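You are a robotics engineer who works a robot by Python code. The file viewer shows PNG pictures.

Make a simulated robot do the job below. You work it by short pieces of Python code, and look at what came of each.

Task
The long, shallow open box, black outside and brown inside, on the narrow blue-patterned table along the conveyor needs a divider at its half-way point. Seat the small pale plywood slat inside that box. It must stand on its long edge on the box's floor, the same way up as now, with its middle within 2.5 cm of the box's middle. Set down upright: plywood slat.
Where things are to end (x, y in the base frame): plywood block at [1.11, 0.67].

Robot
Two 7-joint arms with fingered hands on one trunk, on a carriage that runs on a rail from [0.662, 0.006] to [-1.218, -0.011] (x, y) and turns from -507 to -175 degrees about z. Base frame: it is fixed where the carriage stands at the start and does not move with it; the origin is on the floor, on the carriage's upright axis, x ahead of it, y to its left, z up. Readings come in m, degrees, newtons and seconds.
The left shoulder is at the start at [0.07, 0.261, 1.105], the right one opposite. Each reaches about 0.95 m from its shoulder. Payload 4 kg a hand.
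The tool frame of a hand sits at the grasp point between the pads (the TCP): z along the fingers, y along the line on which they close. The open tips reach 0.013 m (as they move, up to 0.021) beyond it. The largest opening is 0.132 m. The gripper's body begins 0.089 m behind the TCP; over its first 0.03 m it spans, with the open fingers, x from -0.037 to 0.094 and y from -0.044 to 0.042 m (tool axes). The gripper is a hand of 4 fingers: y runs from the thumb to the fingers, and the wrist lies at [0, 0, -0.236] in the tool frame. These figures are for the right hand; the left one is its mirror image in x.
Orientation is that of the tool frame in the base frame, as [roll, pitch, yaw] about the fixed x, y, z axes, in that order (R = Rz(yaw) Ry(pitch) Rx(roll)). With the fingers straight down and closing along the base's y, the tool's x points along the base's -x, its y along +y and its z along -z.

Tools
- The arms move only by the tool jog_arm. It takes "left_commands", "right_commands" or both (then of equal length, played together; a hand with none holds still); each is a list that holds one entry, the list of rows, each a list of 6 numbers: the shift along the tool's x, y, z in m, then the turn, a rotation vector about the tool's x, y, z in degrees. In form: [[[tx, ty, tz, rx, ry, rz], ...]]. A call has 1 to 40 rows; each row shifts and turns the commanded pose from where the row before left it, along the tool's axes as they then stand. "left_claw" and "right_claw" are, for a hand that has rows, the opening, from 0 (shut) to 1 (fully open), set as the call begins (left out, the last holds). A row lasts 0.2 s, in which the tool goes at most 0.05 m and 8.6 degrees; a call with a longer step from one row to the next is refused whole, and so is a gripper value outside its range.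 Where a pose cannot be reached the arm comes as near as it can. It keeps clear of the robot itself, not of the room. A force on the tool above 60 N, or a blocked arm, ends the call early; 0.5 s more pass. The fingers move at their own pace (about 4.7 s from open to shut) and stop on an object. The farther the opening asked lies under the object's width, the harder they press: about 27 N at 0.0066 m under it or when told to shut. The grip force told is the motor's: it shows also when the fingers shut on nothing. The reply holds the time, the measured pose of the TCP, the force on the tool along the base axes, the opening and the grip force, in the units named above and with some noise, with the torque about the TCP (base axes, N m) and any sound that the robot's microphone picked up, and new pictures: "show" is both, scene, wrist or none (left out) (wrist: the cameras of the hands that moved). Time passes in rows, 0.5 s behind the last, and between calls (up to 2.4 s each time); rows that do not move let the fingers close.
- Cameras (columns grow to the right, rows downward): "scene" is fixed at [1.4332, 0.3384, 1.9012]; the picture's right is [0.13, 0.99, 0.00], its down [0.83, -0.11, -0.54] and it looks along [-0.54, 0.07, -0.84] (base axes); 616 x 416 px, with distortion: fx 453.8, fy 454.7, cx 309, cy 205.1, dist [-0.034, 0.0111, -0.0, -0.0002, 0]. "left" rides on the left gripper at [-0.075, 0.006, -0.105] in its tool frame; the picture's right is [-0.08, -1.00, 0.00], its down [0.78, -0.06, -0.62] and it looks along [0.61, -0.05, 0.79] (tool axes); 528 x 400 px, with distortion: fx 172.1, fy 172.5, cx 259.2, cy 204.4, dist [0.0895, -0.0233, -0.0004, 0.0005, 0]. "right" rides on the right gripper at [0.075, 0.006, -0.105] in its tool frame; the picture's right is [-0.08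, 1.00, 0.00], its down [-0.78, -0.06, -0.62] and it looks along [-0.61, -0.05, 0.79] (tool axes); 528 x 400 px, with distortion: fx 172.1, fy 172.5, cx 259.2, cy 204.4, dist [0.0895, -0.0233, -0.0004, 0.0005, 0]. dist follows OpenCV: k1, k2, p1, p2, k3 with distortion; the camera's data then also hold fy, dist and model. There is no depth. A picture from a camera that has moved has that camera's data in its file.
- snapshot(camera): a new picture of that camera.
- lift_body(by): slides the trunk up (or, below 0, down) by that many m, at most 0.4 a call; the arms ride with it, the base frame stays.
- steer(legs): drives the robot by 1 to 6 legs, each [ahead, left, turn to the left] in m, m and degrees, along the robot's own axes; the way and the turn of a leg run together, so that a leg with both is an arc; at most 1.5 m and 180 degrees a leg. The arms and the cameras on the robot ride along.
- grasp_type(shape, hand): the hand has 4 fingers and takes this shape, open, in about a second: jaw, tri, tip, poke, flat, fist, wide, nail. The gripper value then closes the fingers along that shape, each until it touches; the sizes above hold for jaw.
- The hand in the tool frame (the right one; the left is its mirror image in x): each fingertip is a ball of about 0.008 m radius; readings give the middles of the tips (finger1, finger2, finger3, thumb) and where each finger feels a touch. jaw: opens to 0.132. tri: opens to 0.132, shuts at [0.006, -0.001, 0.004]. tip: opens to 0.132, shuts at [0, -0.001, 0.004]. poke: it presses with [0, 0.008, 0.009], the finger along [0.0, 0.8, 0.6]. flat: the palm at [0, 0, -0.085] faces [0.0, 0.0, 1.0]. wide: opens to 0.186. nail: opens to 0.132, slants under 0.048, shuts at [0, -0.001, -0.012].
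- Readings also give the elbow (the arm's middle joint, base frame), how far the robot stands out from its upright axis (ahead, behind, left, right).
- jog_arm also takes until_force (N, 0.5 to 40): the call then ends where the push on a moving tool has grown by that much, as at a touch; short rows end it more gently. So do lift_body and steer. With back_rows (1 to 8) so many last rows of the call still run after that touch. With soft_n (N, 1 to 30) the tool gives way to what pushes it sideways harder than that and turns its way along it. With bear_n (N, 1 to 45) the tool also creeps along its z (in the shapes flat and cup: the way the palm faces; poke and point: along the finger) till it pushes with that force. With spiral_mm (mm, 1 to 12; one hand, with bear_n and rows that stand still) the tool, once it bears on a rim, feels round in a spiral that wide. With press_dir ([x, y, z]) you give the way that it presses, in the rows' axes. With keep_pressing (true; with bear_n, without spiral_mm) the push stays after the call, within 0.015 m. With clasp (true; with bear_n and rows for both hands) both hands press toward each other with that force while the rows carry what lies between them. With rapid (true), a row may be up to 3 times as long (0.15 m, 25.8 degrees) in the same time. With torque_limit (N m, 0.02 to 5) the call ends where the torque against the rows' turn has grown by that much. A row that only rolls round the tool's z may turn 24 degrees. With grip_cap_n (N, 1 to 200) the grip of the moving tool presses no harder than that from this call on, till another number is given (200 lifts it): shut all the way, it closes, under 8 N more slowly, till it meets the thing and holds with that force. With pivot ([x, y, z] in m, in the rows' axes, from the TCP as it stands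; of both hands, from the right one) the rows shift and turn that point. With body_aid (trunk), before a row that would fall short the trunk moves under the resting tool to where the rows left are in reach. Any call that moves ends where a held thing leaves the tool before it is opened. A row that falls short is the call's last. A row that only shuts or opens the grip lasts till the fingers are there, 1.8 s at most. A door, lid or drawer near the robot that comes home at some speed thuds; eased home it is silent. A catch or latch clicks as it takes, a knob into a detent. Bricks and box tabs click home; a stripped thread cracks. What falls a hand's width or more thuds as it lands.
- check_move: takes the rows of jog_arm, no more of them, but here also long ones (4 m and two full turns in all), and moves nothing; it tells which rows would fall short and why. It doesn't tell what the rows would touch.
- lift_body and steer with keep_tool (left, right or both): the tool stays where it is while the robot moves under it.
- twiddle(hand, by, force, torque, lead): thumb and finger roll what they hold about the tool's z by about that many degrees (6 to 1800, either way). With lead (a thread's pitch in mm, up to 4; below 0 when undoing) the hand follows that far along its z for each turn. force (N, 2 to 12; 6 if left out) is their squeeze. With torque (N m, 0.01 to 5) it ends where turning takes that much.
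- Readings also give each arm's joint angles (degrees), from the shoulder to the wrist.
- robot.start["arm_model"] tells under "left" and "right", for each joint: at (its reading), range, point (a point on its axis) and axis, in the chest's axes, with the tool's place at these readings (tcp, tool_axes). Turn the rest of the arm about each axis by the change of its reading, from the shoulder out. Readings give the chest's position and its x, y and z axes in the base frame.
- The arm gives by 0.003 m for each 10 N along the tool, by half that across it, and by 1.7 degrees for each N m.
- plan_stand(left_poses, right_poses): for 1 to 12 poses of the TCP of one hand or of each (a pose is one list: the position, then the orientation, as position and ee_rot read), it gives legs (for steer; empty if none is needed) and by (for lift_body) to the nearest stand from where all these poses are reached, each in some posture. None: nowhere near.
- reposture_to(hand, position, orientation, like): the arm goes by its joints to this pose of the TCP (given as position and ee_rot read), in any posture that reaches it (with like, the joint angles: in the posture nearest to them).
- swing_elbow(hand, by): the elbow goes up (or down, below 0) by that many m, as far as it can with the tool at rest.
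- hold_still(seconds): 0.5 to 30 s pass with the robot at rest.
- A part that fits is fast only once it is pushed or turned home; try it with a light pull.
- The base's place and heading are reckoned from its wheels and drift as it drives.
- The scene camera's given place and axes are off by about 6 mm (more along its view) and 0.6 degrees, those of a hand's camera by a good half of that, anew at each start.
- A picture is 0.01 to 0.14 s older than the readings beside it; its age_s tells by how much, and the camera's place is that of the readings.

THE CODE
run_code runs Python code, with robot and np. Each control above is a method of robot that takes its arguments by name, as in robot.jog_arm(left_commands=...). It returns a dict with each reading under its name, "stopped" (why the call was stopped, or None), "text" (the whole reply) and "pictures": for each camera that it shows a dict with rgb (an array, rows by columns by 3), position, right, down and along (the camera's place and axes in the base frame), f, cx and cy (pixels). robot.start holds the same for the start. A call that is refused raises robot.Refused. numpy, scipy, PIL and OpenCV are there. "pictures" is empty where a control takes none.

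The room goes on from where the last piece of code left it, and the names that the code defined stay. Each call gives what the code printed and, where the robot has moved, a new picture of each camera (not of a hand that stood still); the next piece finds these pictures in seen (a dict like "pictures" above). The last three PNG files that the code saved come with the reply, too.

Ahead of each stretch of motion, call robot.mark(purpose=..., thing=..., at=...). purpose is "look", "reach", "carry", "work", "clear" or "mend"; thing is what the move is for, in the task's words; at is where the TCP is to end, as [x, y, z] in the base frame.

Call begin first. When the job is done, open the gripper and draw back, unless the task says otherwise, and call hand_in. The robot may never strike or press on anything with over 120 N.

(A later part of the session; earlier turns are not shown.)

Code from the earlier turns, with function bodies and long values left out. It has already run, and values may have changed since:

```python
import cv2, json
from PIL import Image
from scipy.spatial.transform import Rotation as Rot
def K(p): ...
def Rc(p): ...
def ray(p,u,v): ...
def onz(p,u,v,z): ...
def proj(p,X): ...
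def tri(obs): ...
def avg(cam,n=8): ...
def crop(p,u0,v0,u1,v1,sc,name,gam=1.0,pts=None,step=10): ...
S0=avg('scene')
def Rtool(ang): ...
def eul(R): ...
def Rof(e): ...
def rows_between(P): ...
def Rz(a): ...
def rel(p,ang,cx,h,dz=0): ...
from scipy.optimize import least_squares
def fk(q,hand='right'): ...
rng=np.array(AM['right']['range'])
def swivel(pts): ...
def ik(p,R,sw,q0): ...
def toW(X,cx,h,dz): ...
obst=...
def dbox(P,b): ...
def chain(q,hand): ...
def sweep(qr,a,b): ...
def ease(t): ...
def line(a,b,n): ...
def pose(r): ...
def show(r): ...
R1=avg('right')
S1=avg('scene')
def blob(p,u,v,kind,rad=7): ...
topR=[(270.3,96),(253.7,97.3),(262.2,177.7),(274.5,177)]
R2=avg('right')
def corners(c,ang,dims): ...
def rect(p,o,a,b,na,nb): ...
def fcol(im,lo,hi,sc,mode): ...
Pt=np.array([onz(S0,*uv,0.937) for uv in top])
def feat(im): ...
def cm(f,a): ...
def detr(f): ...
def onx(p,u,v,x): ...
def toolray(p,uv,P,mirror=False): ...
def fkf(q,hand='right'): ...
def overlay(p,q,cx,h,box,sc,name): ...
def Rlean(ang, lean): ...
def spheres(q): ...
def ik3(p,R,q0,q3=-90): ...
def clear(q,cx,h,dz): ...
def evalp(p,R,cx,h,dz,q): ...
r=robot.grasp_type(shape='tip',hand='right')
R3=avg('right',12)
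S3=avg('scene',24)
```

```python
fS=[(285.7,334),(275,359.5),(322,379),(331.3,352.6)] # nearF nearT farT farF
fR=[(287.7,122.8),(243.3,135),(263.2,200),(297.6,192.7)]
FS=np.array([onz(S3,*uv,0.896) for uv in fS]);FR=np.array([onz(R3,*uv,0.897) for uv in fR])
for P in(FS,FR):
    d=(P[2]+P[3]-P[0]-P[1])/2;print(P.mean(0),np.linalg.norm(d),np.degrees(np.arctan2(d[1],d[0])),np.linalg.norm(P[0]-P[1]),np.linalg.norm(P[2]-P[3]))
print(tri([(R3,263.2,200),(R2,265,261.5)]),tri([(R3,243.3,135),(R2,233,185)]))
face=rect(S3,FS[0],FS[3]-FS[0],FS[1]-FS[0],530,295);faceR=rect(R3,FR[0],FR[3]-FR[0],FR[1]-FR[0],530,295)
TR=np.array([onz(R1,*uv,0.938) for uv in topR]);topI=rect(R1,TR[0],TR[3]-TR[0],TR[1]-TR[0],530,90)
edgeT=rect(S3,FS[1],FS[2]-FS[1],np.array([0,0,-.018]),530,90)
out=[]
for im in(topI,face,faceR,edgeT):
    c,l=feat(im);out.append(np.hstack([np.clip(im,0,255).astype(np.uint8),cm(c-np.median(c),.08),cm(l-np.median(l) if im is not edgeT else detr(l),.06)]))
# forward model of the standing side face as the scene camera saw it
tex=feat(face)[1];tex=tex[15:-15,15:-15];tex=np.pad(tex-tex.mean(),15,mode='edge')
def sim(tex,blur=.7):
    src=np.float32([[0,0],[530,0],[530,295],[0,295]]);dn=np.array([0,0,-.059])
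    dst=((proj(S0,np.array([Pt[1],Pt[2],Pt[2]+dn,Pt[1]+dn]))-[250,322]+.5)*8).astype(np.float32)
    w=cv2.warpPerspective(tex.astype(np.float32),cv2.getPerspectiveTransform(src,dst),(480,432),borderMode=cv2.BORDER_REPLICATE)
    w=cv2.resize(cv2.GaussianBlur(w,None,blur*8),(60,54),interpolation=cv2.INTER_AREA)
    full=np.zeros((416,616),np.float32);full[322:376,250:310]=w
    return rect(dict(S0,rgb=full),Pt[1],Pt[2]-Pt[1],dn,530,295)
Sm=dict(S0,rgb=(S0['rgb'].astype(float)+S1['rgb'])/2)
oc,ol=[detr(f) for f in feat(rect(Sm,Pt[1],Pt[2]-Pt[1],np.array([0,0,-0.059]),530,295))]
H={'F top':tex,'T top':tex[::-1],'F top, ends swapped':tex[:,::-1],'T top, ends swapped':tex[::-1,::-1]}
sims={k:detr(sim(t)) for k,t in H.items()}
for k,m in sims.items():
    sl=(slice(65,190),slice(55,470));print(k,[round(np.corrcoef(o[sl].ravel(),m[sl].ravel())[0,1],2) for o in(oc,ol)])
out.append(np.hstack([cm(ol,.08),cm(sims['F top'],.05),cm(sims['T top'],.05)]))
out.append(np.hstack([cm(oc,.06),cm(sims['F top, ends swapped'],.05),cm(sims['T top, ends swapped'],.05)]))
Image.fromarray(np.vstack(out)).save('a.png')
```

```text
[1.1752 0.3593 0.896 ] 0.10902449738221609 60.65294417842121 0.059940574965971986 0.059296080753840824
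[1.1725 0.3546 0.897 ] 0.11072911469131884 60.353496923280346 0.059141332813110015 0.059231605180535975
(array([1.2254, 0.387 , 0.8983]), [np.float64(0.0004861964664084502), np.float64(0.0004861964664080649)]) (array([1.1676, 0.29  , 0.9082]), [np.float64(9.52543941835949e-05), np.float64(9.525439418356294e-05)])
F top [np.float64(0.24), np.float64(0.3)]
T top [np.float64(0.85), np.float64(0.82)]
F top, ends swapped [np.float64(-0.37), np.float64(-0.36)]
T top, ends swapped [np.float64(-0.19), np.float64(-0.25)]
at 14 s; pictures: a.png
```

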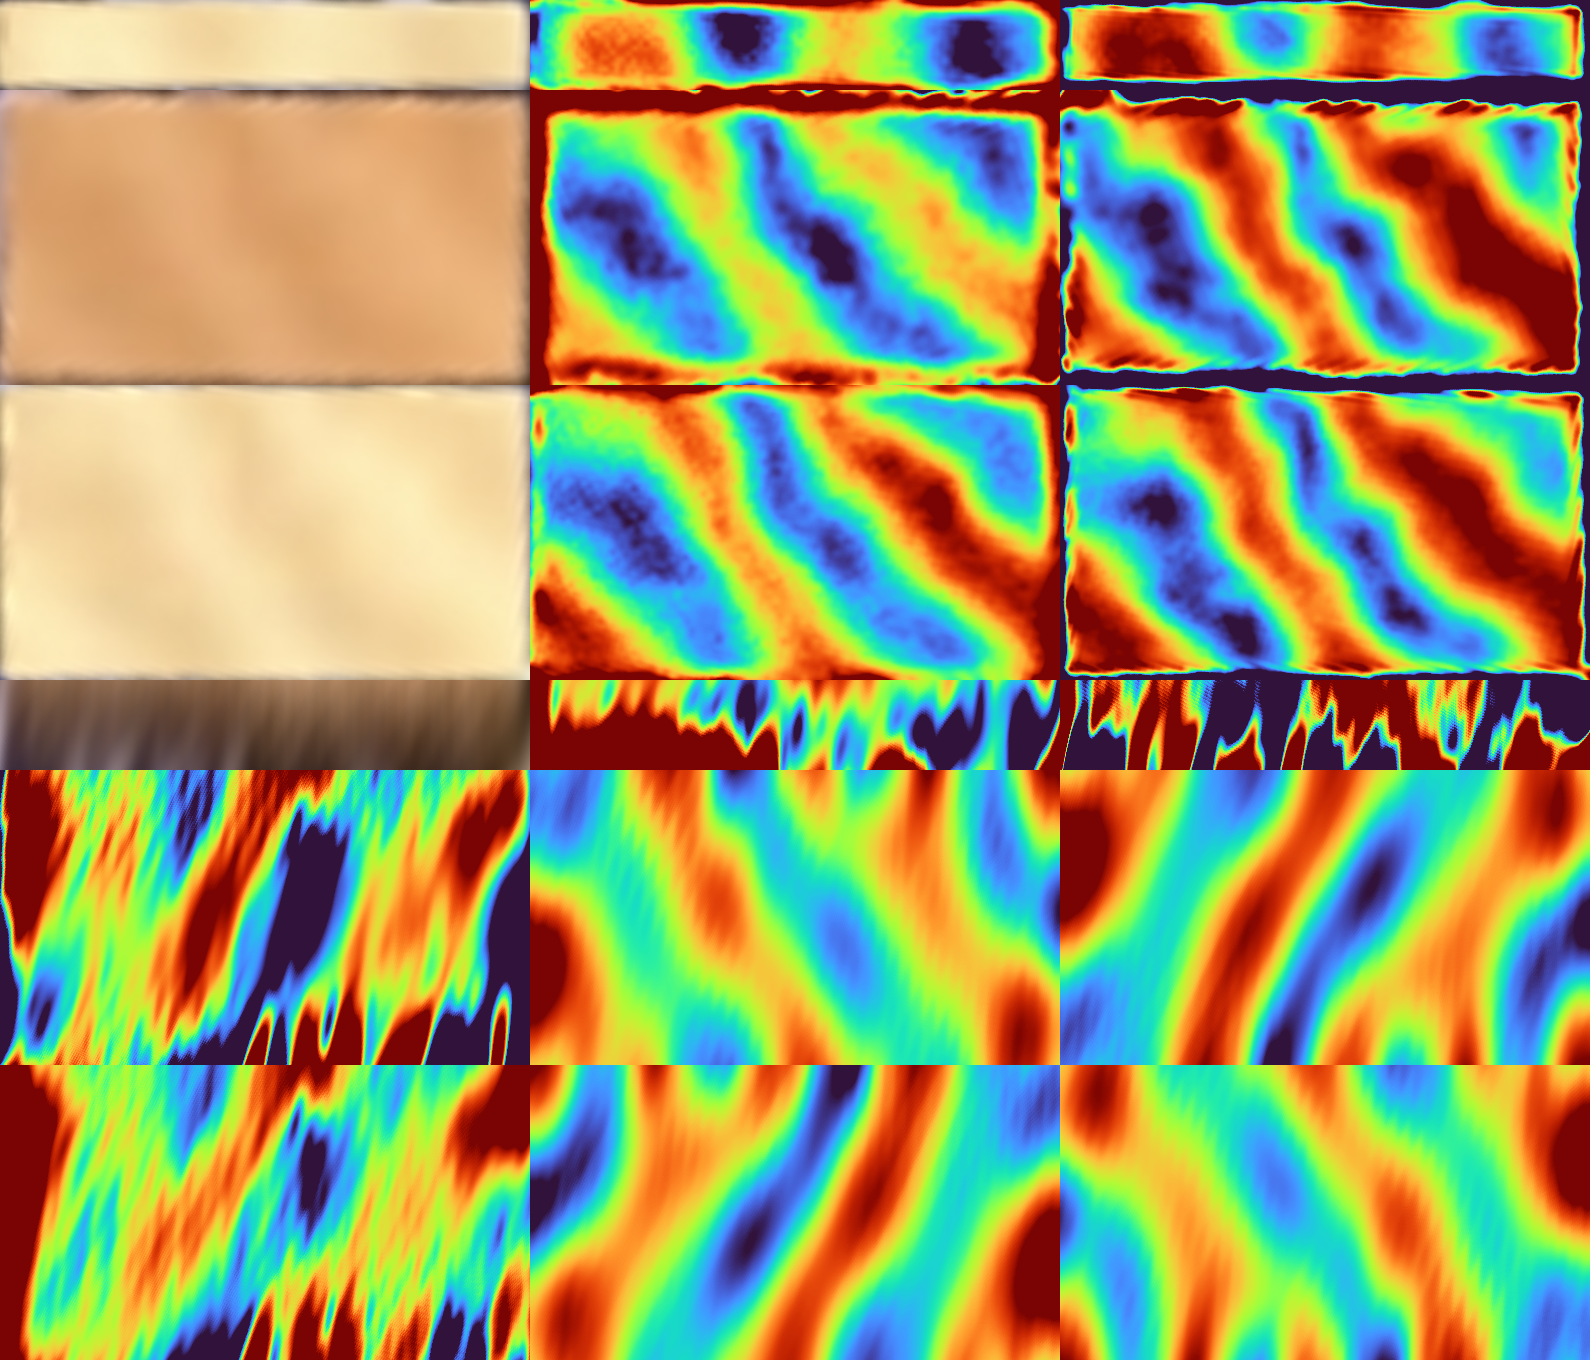

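```python
def leg(r,cx,h):
    x,y,h0=r['robot x, y, heading'];th=np.radians(h-h0);k=(th/2)/np.sin(th/2) if abs(th)>1e-6 else 1
    v=Rz(-(h0+h)/2)@np.array([cx-x,(cx-x)*0.009,0])*k
    return [float(v[0]),float(v[1]),float(h-h0)]
robot.mark(purpose='mend',thing='plywood slat',at=[1.16,0.309,1.03])
r=robot.steer(legs=[leg(r,0.56,58)],keep_tool='right');show(r)
if not r['stopped']:
    r=robot.lift_body(by=0.15,keep_tool='right');show(r);print(r['left_position'],r['left_ft_force'])
```

```text
{'stopped': None, 'clock': 17.3, 'right_position': [1.1571, 0.3099, 1.0327], 'right_ee_rot': [-179.9, 0.1, -129.7], 'right_ft_force': [-0.3, -0.7, 0.6], 'right_ft_torque': [0.06, 0.0, -0.01], 'right_opening': 0.1313, 'right_grasp_force': 0.1, 'right_shape': 'tip', 'right_fingertips': [[0.0231, 0.1033, -0.0122], [-0.0001, 0.0739, 0.0054], [-0.0233, 0.1022, -0.0124], [-0.0001, -0.0762, 0.0031]], 'right_joint angles': [97.0, 56.6, -91.7, 110.2, 94.8, -92.5, -28.6], 'right_elbow': [1.1892, -0.032, 1.2498], 'trunk travel left (down, up)': [-0.7, 0.24], 'robot x, y, heading': [0.5592, 0.0074, 58.2], 'stands out': [0.622, 1.169, 1.743, 0.626], 'chest position': [0.561, 0.006, 1.2229], 'chest axes': [[0.5284, 0.849, 0.0003], [-0.849, 0.5284, 0.0003], [0.0001, -0.0004, 1.0]]}
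{'stopped': None, 'clock': 20.0, 'right_position': [1.1575, 0.31, 1.0303], 'right_ee_rot': [-179.9, 0.0, -129.7], 'right_ft_force': [-0.7, 0.5, -0.6], 'right_ft_torque': [0.01, 0.01, -0.01], 'right_opening': 0.1313, 'right_grasp_force': 0.0, 'right_shape': 'tip', 'right_fingertips': [[0.0231, 0.1033, -0.0122], [-0.0001, 0.0739, 0.0054], [-0.0233, 0.1022, -0.0124], [-0.0001, -0.0762, 0.0031]], 'right_joint angles': [83.5, 55.2, -98.8, 108.0, 81.8, -77.8, -28.4], 'right_elbow': [1.1872, -0.0268, 1.3378], 'trunk travel left (down, up)': [-0.85, 0.09], 'robot x, y, heading': [0.5593, 0.0075, 58.2], 'stands out': [0.623, 1.169, 1.743, 0.624], 'chest position': [0.5592, 0.0051, 1.3714], 'chest axes': [[0.5283, 0.849, 0.0001], [-0.849, 0.5283, 0.0], [0.0, -0.0001, 1.0]]}
[0.4902, 0.6347, 1.4319] [-0.6, 0.2, 0.4]
at 20 s; pictures: scene, left
```

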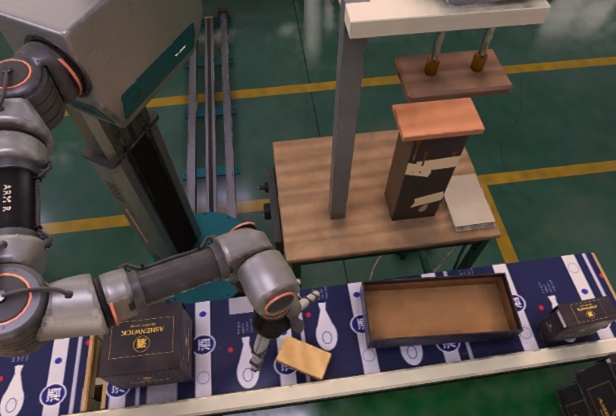

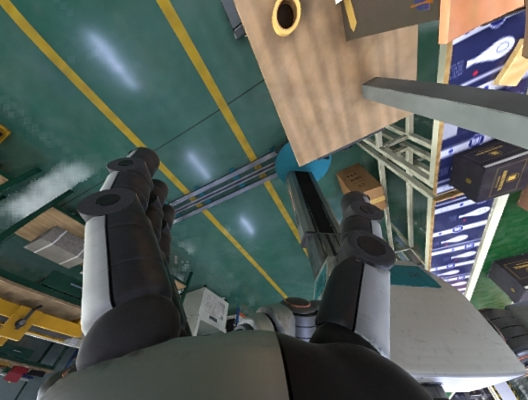

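```python
PIN=np.array([0,-0.001,0.0045])
def at_pinch(p,R): return np.array(p,float)-R@PIN,R
def pathcheck(P,r):
    cx,_,h=r['robot x, y, heading'];dz=r['chest position'][2]-1.1046;q=np.array(r['right_joint angles']);worst={};mm=999
    for p,R in P:
        q,e,m,c=evalp(p,R,cx,h,dz,q);mm=min(mm,m)
        for k,v in c.items(): worst[k]=min(worst.get(k,9),v)
    t=robot.check_move(right_commands=[rows_between(P)])['text']
    print(mm,worst,t);return t.startswith('every row') and min(list(worst.values())+[1])>0.015
uF=np.array([np.cos(np.radians(150.4)),np.sin(np.radians(150.4)),0])
pre=at_pinch(np.array([1.1725,0.3546,0.925])+0.003*uF,Rlean(150.4,-40))
Pth=line(pose(r),pre,18)
if pathcheck(Pth,r):
    robot.mark(purpose='mend',thing='plywood slat',at=pre[0].tolist())
    r=robot.jog_arm(right_commands=[rows_between(Pth)]);show(r)
    R4=avg('right');crop(R4,110,90,420,320,5,'a.png',0.9,pts=proj(R4,FR),step=20)
```

```text
33.0 {'carton': 0.039, 'rail': 0.067} every row is in reach
right fingertips at the last pose, as now bent (base frame): [[1.215, 0.45, 0.954], [1.206, 0.421, 0.926], [1.245, 0.431, 0.924], [1.134, 0.29, 0.927]]
{'stopped': None, 'clock': 24.0, 'right_position': [1.172, 0.357, 0.9286], 'right_ee_rot': [179.7, -40.0, 150.5], 'right_ft_force': [0.0, -0.2, 0.1], 'right_ft_torque': [-0.01, 0.02, 0.01], 'right_opening': 0.1313, 'right_grasp_force': 0.0, 'right_shape': 'tip', 'right_fingertips': [[0.0231, 0.1033, -0.0122], [-0.0001, 0.0739, 0.0054], [-0.0233, 0.1022, -0.0124], [-0.0001, -0.0762, 0.0031]], 'right_joint angles': [66.3, 47.8, -86.2, 67.2, 123.1, -63.9, 1.1], 'right_elbow': [1.1659, 0.0056, 1.2634], "right joints allow a turn about the tool's z of": [190.0, -180.0], 'trunk travel left (down, up)': [-0.85, 0.09], 'robot x, y, heading': [0.5593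, 0.0075, 58.2], 'stands out': [0.736, 1.169, 1.743, 0.585], 'chest position': [0.5594, 0.0052, 1.3716], 'chest axes': [[0.5283, 0.849, 0.0], [-0.849, 0.5283, 0.0], [0.0001, 0.0, 1.0]]}
at 24 s; pictures: scene, right, a.png
```

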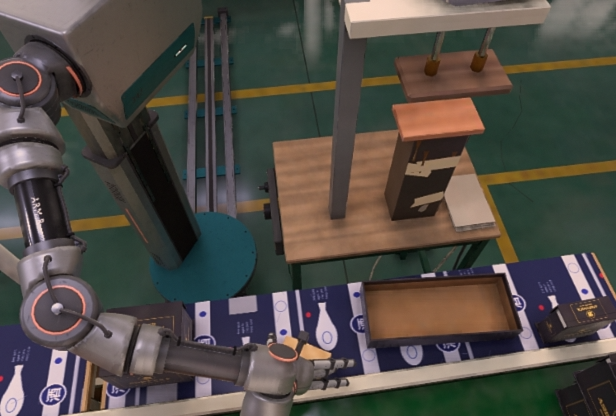

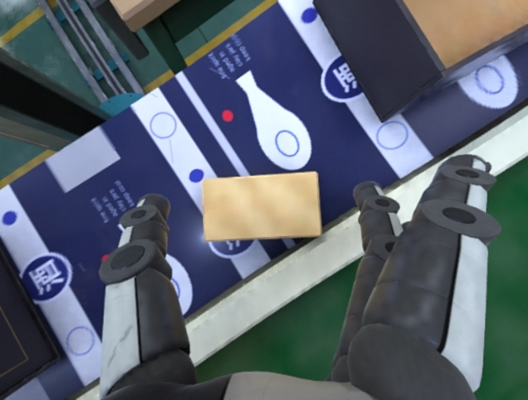

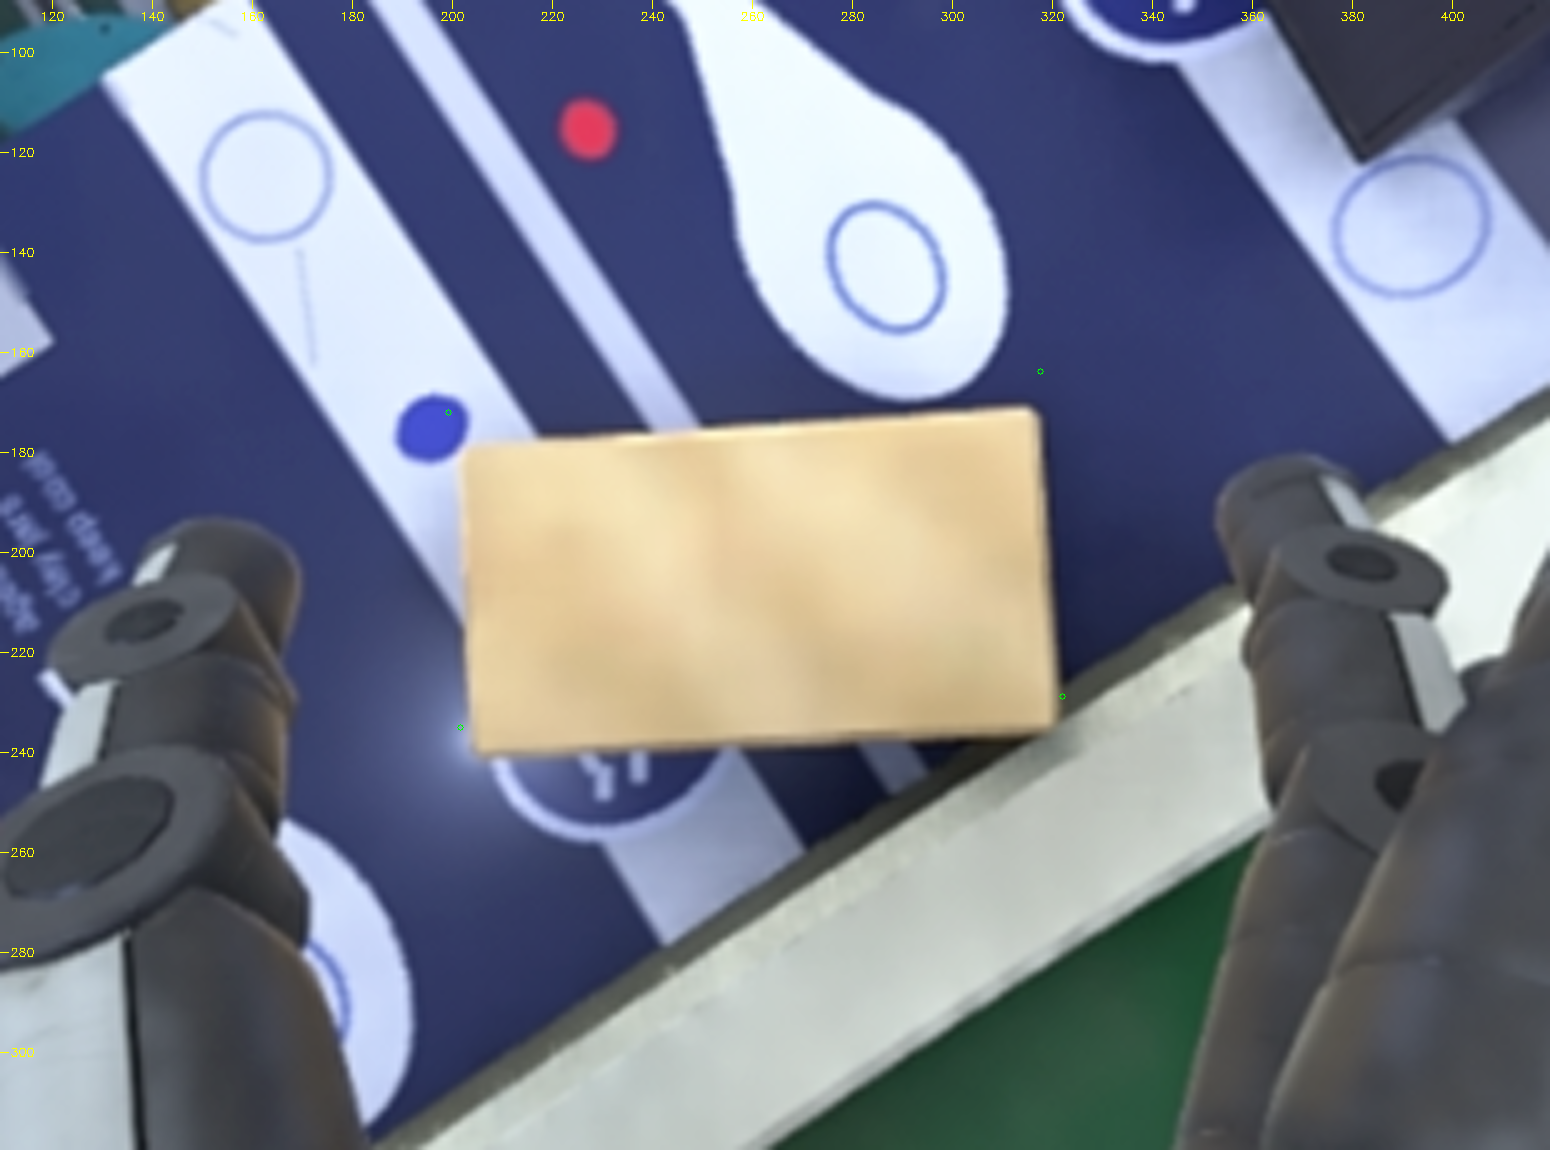

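```python
f4=[(201.6,178.6),(204,240.6),(321.2,235.5),(317.2,170.7)]
F4=np.array([onz(R4,*uv,0.897) for uv in f4]);P=F4
d=(P[2]+P[3]-P[0]-P[1])/2;print(P,P.mean(0),np.linalg.norm(d),np.degrees(np.arctan2(d[1],d[0])),np.linalg.norm(P[0]-P[1]),np.linalg.norm(P[2]-P[3]))
p_,R_=pose(r);tips=np.array(r['right_fingertips'])@R_.T+p_
print(tips,proj(R4,tips))
print('dots',onz(R4,*blob(R4,227,115,'r',10),.879),onz(R4,*blob(R4,195.5,175,'b',9),.879),onz(R4,162.8,124.8,.879),onz(R4,*blob(R4,310,14,'b',10),.879))
print('dots R3',onz(R3,*blob(R3,339,124,'r',8),.879),onz(R3,*blob(R3,291,108,'b',9),.879))
print('rail base',onz(R4,243,279,.879),onz(R4,271,259.5,.879),onz(R4,400,178,.879),onz(R4,345,212,.879))
print('box corner',onz(R4,382,122.5,.879))
crop(R4,120,160,410,260,6,'a.png',0.8,pts=proj(R4,tips),step=20)
```

```text
[[1.126  0.3199 0.897 ]
 [1.1763 0.2907 0.897 ]
 [1.2303 0.3841 0.897 ]
 [1.1793 0.4137 0.897 ]] [1.178  0.3521 0.897 ] 0.10788473123164383 60.15966430408578 0.05816244204441945 0.0589786705384757
[[1.2146 0.4515 0.9532]
 [1.2057 0.4229 0.9247]
 [1.2451 0.433  0.9235]
 [1.1326 0.2918 0.9259]] [[444.2137 161.104 ]
 [359.3834 184.5511]
 [404.118  222.4218]
 [160.931  198.7316]]
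dots [1.0792 0.3743 0.879 ] [1.1132 0.3127 0.879 ] [1.0507 0.3126 0.879 ] [1.0449 0.4948 0.879 ]
dots R3 [1.0726 0.3777 0.879 ] [1.107  0.3153 0.879 ]
rail base [1.2297 0.2969 0.879 ] [1.2288 0.3315 0.879 ] [1.228  0.4796 0.879 ] [1.2283 0.4196 0.879 ]
box corner [1.1738 0.4957 0.879 ]
at 24 s; pictures: a.png
```

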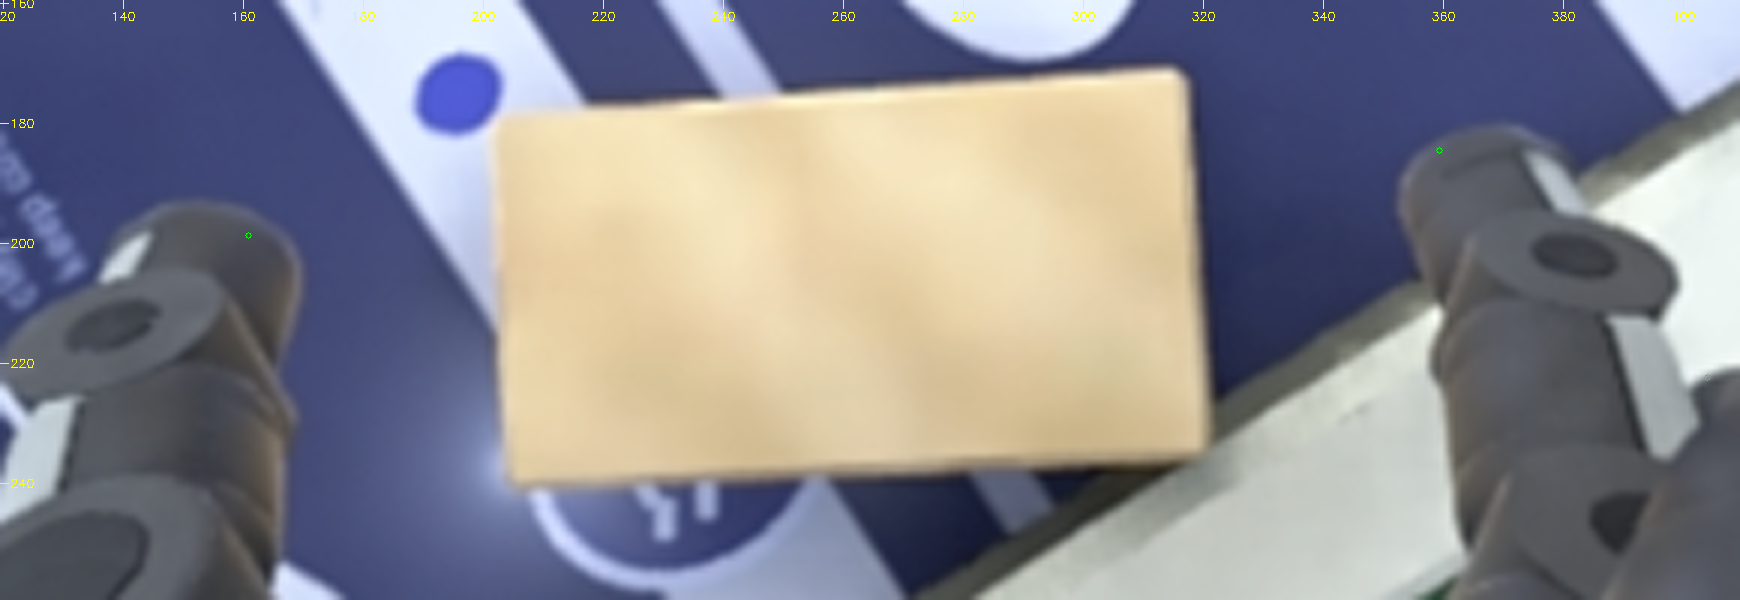

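```python
Rp=Rlean(150.3,-40)
a=at_pinch([1.175,0.354,0.896],Rp);b=at_pinch([1.175,0.354,0.8875],Rp)
Pth=line(pose(r),a,6)[:-1]+[(a[0]+(b[0]-a[0])*t,Rp) for t in np.linspace(0,1,6)]
robot.mark(purpose='mend',thing='plywood slat',at=b[0].tolist())
r=robot.jog_arm(right_commands=[rows_between(Pth)],right_claw=0.925,until_force=3);show(r)
R5=avg('right');crop(R5,110,120,420,290,5,'a.png',0.9,pts=proj(R5,F4),step=20)
```

```text
{'stopped': "stopped in row 9 (right hand): the force on the tool changed by as much as was asked; the commanded pose now lies on the row's line, as far along as the tool got", 'clock': 26.6, 'right_position': [1.1789, 0.3511, 0.8995], 'right_ee_rot': [179.2, -39.7, 150.9], 'right_ft_force': [0.2, 0.0, 0.5], 'right_ft_torque': [0.1, -0.07, -0.05], 'right_opening': 0.1216, 'right_grasp_force': 0.0, 'right_shape': 'tip', 'right_fingertips': [[0.0233, 0.0978, -0.0077], [0.0001, 0.0692, 0.0049], [-0.0223, 0.1007, -0.0112], [-0.0001, -0.0716, 0.0037]], 'right_touch': [None, None, [-0.0266, 0.1017, -0.0064], None], 'right_joint angles': [62.9, 45.2, -84.4, 61.1, 123.0, -64.3, -3.6], 'right_elbow': [1.161, 0.0177, 1.2488], "right joints allow a turn about the tool's z of": [190.0, -170.0], 'trunk travel left (down, up)': [-0.85, 0.09], 'robot x, y, heading': [0.5593, 0.0075, 58.2], 'stands out': [0.734, 1.169, 1.743, 0.572], 'chest position': [0.5591, 0.005, 1.3715], 'chest axes': [[0.5283, 0.849, 0.0002], [-0.849, 0.5283, -0.0001], [-0.0002, -0.0001, 1.0]], 'stopped in row 9 (right hand)': "the force on the tool changed by as much as was asked; the commanded pose now lies on the row's line, as far along as the tool got"}
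at 27 s; pictures: scene, right, a.png
```

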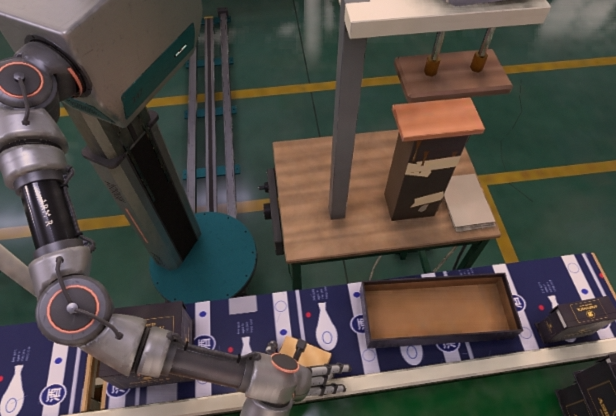

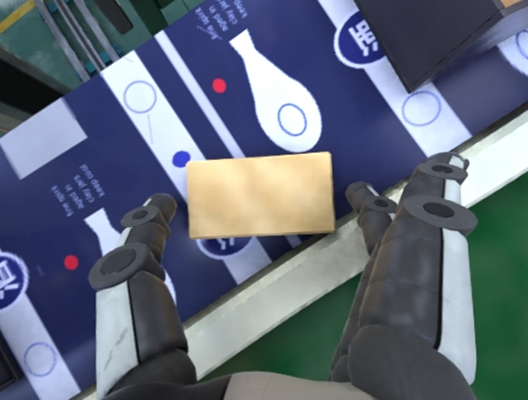

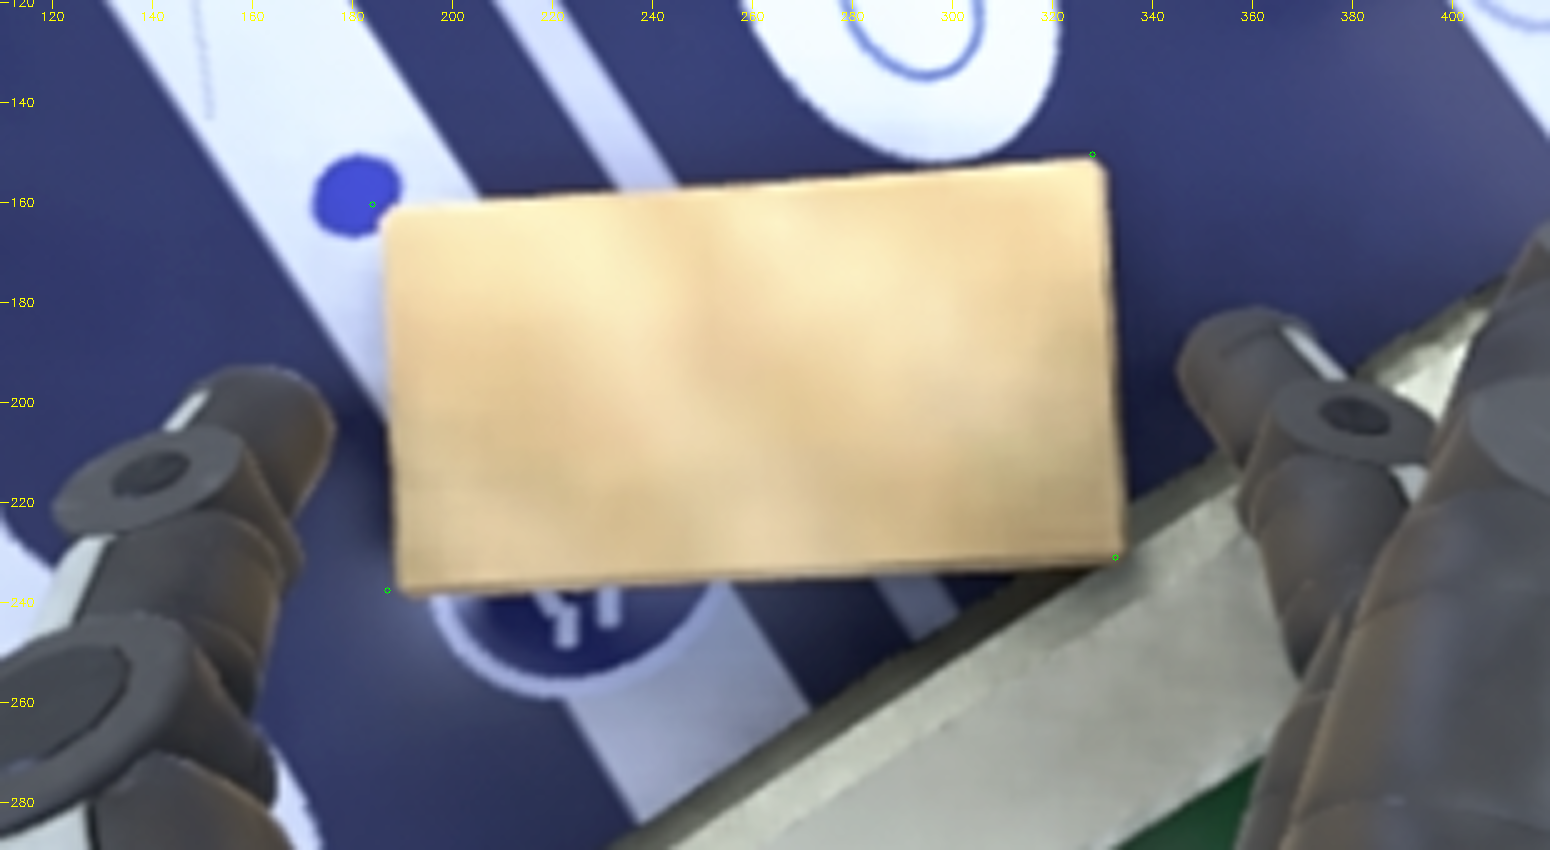

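```python
p_,R_=pose(r);print(np.array(r['right_fingertips'])@R_.T+p_,R_@np.array(r['right_touch'][2])+p_)
obst['ctrl']=([.58,.27,.6],[.90,.345,.85]);obst['rail']=([1.225,-2,0],[1.262,2,.889])
cx,h,dz=0.559,58.2,0.267
def evalq(p,R,q,q3,cx=cx,h=h,dz=dz):
    q,e=ik3(Rz(-h)@(np.array(p)-[cx,.006,1.1046+dz]),Rz(-h)@R,q,q3)
    return q,round(e,4),np.minimum(q-rng[:,0],rng[:,1]-q).min().round(0),clear(q,cx,h,dz)
for L in(65,):
  for a in(170,185,200,215):
    for p in[(1.075,.26,.913),(1.075,.31,.913),(1.08,.37,.913)]:
      for q3 in(-85,-105):
        q,e,m,c=evalq(p,Rlean(a,L),np.array([50,30,-90,95,15,-100,35.]),q3);print(L,a,p,q.round(0),e,m,c)
```

```text
[[1.2158 0.4424 0.9214]
 [1.2103 0.4129 0.8965]
 [1.2498 0.4267 0.895 ]
 [1.1416 0.29   0.8958]] [1.2506 0.4275 0.8885]
65 170 (1.075, 0.26, 0.913) [  32.   27.  -85.   96.   -7. -126.   43.] 0.0 -11.0 {'blackbox': 0.01, 'ptable': 0.034, 'table': 0.046, 'ctrl': 0.04}
65 170 (1.075, 0.26, 0.913) [  47.   28. -105.  100.   15. -127.   62.] 0.0 -12.0 {'blackbox': 0.036, 'ptable': 0.034, 'table': 0.046, 'ctrl': 0.04}
65 170 (1.075, 0.31, 0.913) [  36.   21.  -85.   87.   -5. -123.   42.] 0.0 -8.0 {'post': 0.074, 'blackbox': 0.022, 'ptable': -0.006, 'table': 0.046, 'ctrl': 0.04}
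65 170 (1.075, 0.31, 0.913) [  50.   22. -105.   92.   18. -124.   59.] 0.0 -9.0 {'post': 0.072, 'blackbox': 0.038, 'ptable': -0.006, 'table': 0.046, 'ctrl': 0.04}
65 170 (1.08, 0.37, 0.913) [  41.   14.  -85.   74.   -3. -118.   40.] 0.0 -3.0 {'post': 0.023, 'blackbox': 0.045, 'ptable': -0.002, 'table': 0.044, 'ctrl': 0.064}
65 170 (1.08, 0.37, 0.913) [  54.   15. -105.   79.   21. -118.   55.] 0.0 -3.0 {'post': 0.021, 'blackbox': 0.047, 'ptable': -0.002, 'table': 0.044, 'ctrl': 0.064}
65 185 (1.075, 0.26, 0.913) [  27.   32.  -85.  102.  -20. -116.   34.] 0.0 -1.0 {'blackbox': 0.007, 'ptable': 0.068, 'table': 0.046, 'ctrl': 0.04}
65 185 (1.075, 0.26, 0.913) [  43.   34. -105.  105.   -3. -120.   49.] 0.0 -5.0 {'blackbox': 0.034, 'ptable': 0.068, 'table': 0.046, 'ctrl': 0.04}
65 185 (1.075, 0.31, 0.913) [  32.   27.  -85.   95.  -17. -114.   33.] 0.0 1.0 {'blackbox': 0.01, 'ptable': 0.019, 'table': 0.046, 'ctrl': 0.038}
65 185 (1.075, 0.31, 0.913) [  46.   28. -105.   98.    1. -117.   48.] 0.0 -2.0 {'blackbox': 0.034, 'ptable': 0.019, 'table': 0.046, 'ctrl': 0.038}
65 185 (1.08, 0.37, 0.913) [  37.   21.  -85.   84.  -14. -110.   31.] 0.0 5.0 {'post': 0.071, 'blackbox': 0.023, 'ptable': -0.005, 'table': 0.044, 'ctrl': 0.044}
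65 185 (1.08, 0.37, 0.913) [  50.   22. -105.   88.    5. -112.   46.] 0.0 3.0 {'post': 0.069, 'blackbox': 0.038, 'ptable': -0.005, 'table': 0.044, 'ctrl': 0.044}
65 200 (1.075, 0.26, 0.913) [  23.   39.  -85.  107.  -30. -103.   27.] 0.0 12.0 {'blackbox': 0.009, 'table': 0.044, 'ctrl': 0.06}
65 200 (1.075, 0.26, 0.913) [  39.   41. -105.  109.  -18. -108.   40.] 0.0 7.0 {'blackbox': 0.03, 'table': 0.044, 'ctrl': 0.06}
65 200 (1.075, 0.31, 0.913) [  28.   34.  -85.  101.  -26. -102.   26.] 0.0 13.0 {'blackbox': 0.008, 'ptable': 0.053, 'table': 0.044, 'ctrl': 0.042}
65 200 (1.075, 0.31, 0.913) [  43.   35. -105.  104.  -14. -107.   39.] 0.0 8.0 {'blackbox': 0.033, 'ptable': 0.053, 'table': 0.044, 'ctrl': 0.042}
65 200 (1.08, 0.37, 0.913) [ 33.  28. -85.  92. -22. -99.  25.] 0.0 16.0 {'blackbox': 0.007, 'ptable': 0.003, 'table': 0.042, 'ctrl': 0.046}
65 200 (1.08, 0.37, 0.913) [  48.   29. -105.   95.   -8. -103.   38.] 0.0 12.0 {'blackbox': 0.039, 'ptable': 0.003, 'table': 0.042, 'ctrl': 0.046}
65 215 (1.075, 0.26, 0.913) [ 21.  47. -85. 110. -37. -87.  24.] 0.0 28.0 {'blackbox': 0.019, 'table': 0.032}
65 215 (1.075, 0.26, 0.913) [  36.   48. -105.  112.  -31.  -93.   34.] 0.0 22.0 {'blackbox': 0.024, 'table': 0.032}
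65 215 (1.075, 0.31, 0.913) [ 25.  42. -85. 106. -33. -87.  22.] 0.0 28.0 {'blackbox': 0.016, 'table': 0.032, 'ctrl': 0.061}
65 215 (1.075, 0.31, 0.913) [  41.   43. -105.  107.  -25.  -92.   33.] 0.0 23.0 {'blackbox': 0.024, 'table': 0.032, 'ctrl': 0.061}
65 215 (1.08, 0.37, 0.913) [ 31.  36. -85.  98. -29. -85.  20.] 0.0 30.0 {'blackbox': 0.014, 'ptable': 0.035, 'table': 0.027, 'ctrl': 0.059}
65 215 (1.08, 0.37, 0.913) [  46.   37. -105.  100.  -20.  -90.   32.] 0.0 25.0 {'blackbox': 0.026, 'ptable': 0.035, 'table': 0.027, 'ctrl': 0.059}
at 27 s; pictures: none, as the robot has not moved
```

```python
Rp=Rot.from_rotvec(uF*np.radians(-1.2)).as_matrix()@Rlean(150.3,-27)
print(Rp[:,1])
c=np.array([1.1763,0.353,0.8885])-0.004*uF
b=at_pinch(c,Rp);a=(b[0]+[0,0,0.004],Rp)
print(np.array(r['right_fingertips'])@Rp.T+b[0])
Pth=line(pose(r),a,5)[:-1]+[(a[0]+(b[0]-a[0])*t,Rp) for t in np.linspace(0,1,4)]
if Rp[2,1]>0:
    robot.mark(purpose='mend',thing='plywood slat',at=b[0].tolist())
    r=robot.jog_arm(right_commands=[rows_between(Pth)],until_force=5);show(r)
    p_,R_=pose(r);tips=np.array(r['right_fingertips'])@R_.T+p_;print(tips)
    R5=avg('right');crop(R5,110,120,420,290,5,'a.png',0.9,pts=np.vstack([proj(R5,F4),proj(R5,tips)]),step=20)
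```

```text
[0.4954 0.8684 0.0209]
[[1.2153 0.444  0.912 ]
 [1.2143 0.4121 0.8897]
 [1.2536 0.4259 0.8945]
 [1.1452 0.2895 0.8877]]
{'stopped': None, 'clock': 28.5, 'right_position': [1.1833, 0.3517, 0.8914], 'right_ee_rot': [179.3, -27.4, 150.5], 'right_ft_force': [0.2, -0.3, 0.2], 'right_ft_torque': [0.02, 0.0, 0.02], 'right_opening': 0.1216, 'right_grasp_force': 0.0, 'right_shape': 'tip', 'right_fingertips': [[0.023, 0.1036, -0.012], [0.0001, 0.0692, 0.0049], [-0.0233, 0.1028, -0.0133], [-0.0001, -0.0716, 0.0037]], 'right_touch': [None, None, [-0.0267, 0.103, -0.0063], None], 'right_joint angles': [67.2, 46.6, -92.5, 71.9, 109.4, -57.7, 11.7], 'right_elbow': [1.1669, 0.0161, 1.2639], "right joints allow a turn about the tool's z of": [180.0, -180.0], 'trunk travel left (down, up)': [-0.85, 0.09], 'robot x, y, heading': [0.5593, 0.0075, 58.2], 'stands out': [0.739, 1.169, 1.743, 0.578], 'chest position': [0.5593, 0.0051, 1.3716], 'chest axes': [[0.5284, 0.849, 0.0], [-0.849, 0.5284, 0.0], [0.0, 0.0, 1.0]]}
[[1.2218 0.4488 0.9138]
 [1.2157 0.4129 0.8878]
 [1.2577 0.4275 0.8936]
 [1.1463 0.2904 0.8873]]
at 28 s; pictures: scene, right, a.png
```

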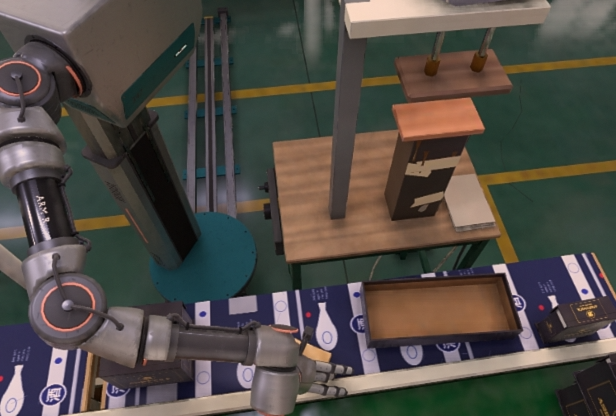

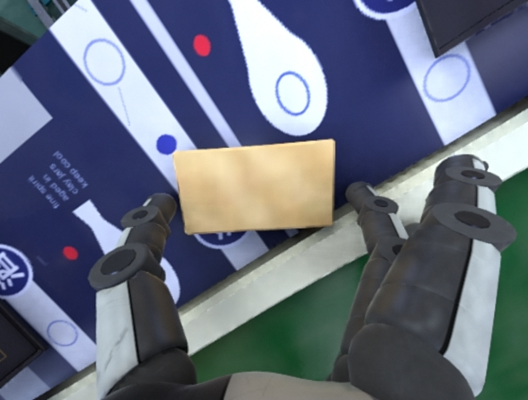

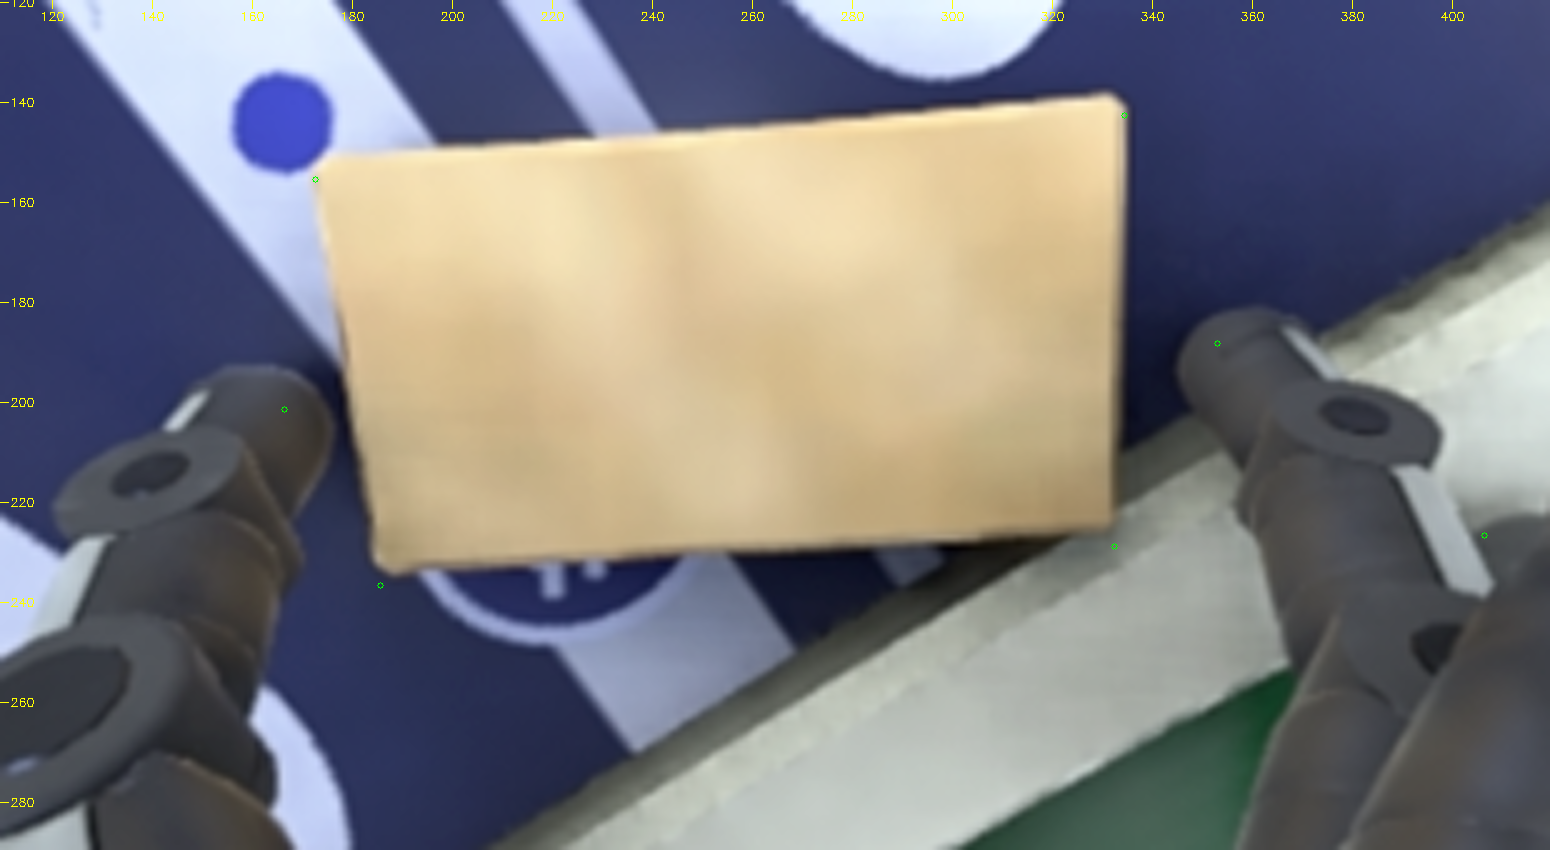

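```python
robot.mark(purpose='mend',thing='plywood slat',at=b[0].tolist())
r=robot.jog_arm(right_commands=[[[0]*6]*4],right_claw=0.74,grip_cap_n=7);show(r)
p_,R_=pose(r);tips=np.array(r['right_fingertips'])@R_.T+p_;print(tips)
R6=avg('right');crop(R6,110,120,420,290,5,'a.png',0.9,pts=np.vstack([proj(R6,F4),proj(R6,tips)]),step=20)
```

```text
{'stopped': None, 'clock': 30.2, 'right_position': [1.1826, 0.3515, 0.8923], 'right_ee_rot': [178.7, -27.2, 150.6], 'right_ft_force': [0.2, 0.8, 1.8], 'right_mean force': [0.34, 0.3, 1.64], 'right_ft_torque': [0.21, -0.26, -0.02], 'right_opening': 0.1094, 'right_grasp_force': 6.5, 'right_shape': 'tip', 'right_fingertips': [[0.0234, 0.0804, 0.002], [0.0009, 0.0597, 0.0064], [-0.0228, 0.0995, -0.0099], [-0.0005, -0.0631, 0.0033]], 'right_touch': [None, [0.0, 0.0556, 0.0059], [-0.0265, 0.1007, -0.0039], [0.0001, -0.0545, 0.0035]], 'right_joint angles': [67.3, 46.9, -92.6, 72.5, 109.0, -57.1, 12.0], 'right_elbow': [1.1664, 0.0113, 1.2629], "right joints allow a turn about the tool's z of": [180.0, -180.0], 'trunk travel left (down, up)': [-0.85, 0.09], 'robot x, y, heading': [0.5593, 0.0075, 58.2], 'stands out': [0.735, 1.169, 1.743, 0.58], 'chest position': [0.559, 0.005, 1.3716], 'chest axes': [[0.5283, 0.849, 0.0002], [-0.849, 0.5283, -0.0001], [-0.0002, -0.0001, 1.0]]}
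[[1.2039 0.4318 0.9028]
 [1.2093 0.4051 0.8882]
 [1.2538 0.4253 0.8927]
 [1.1502 0.2974 0.8879]]
at 30 s; pictures: scene, right, a.png
```

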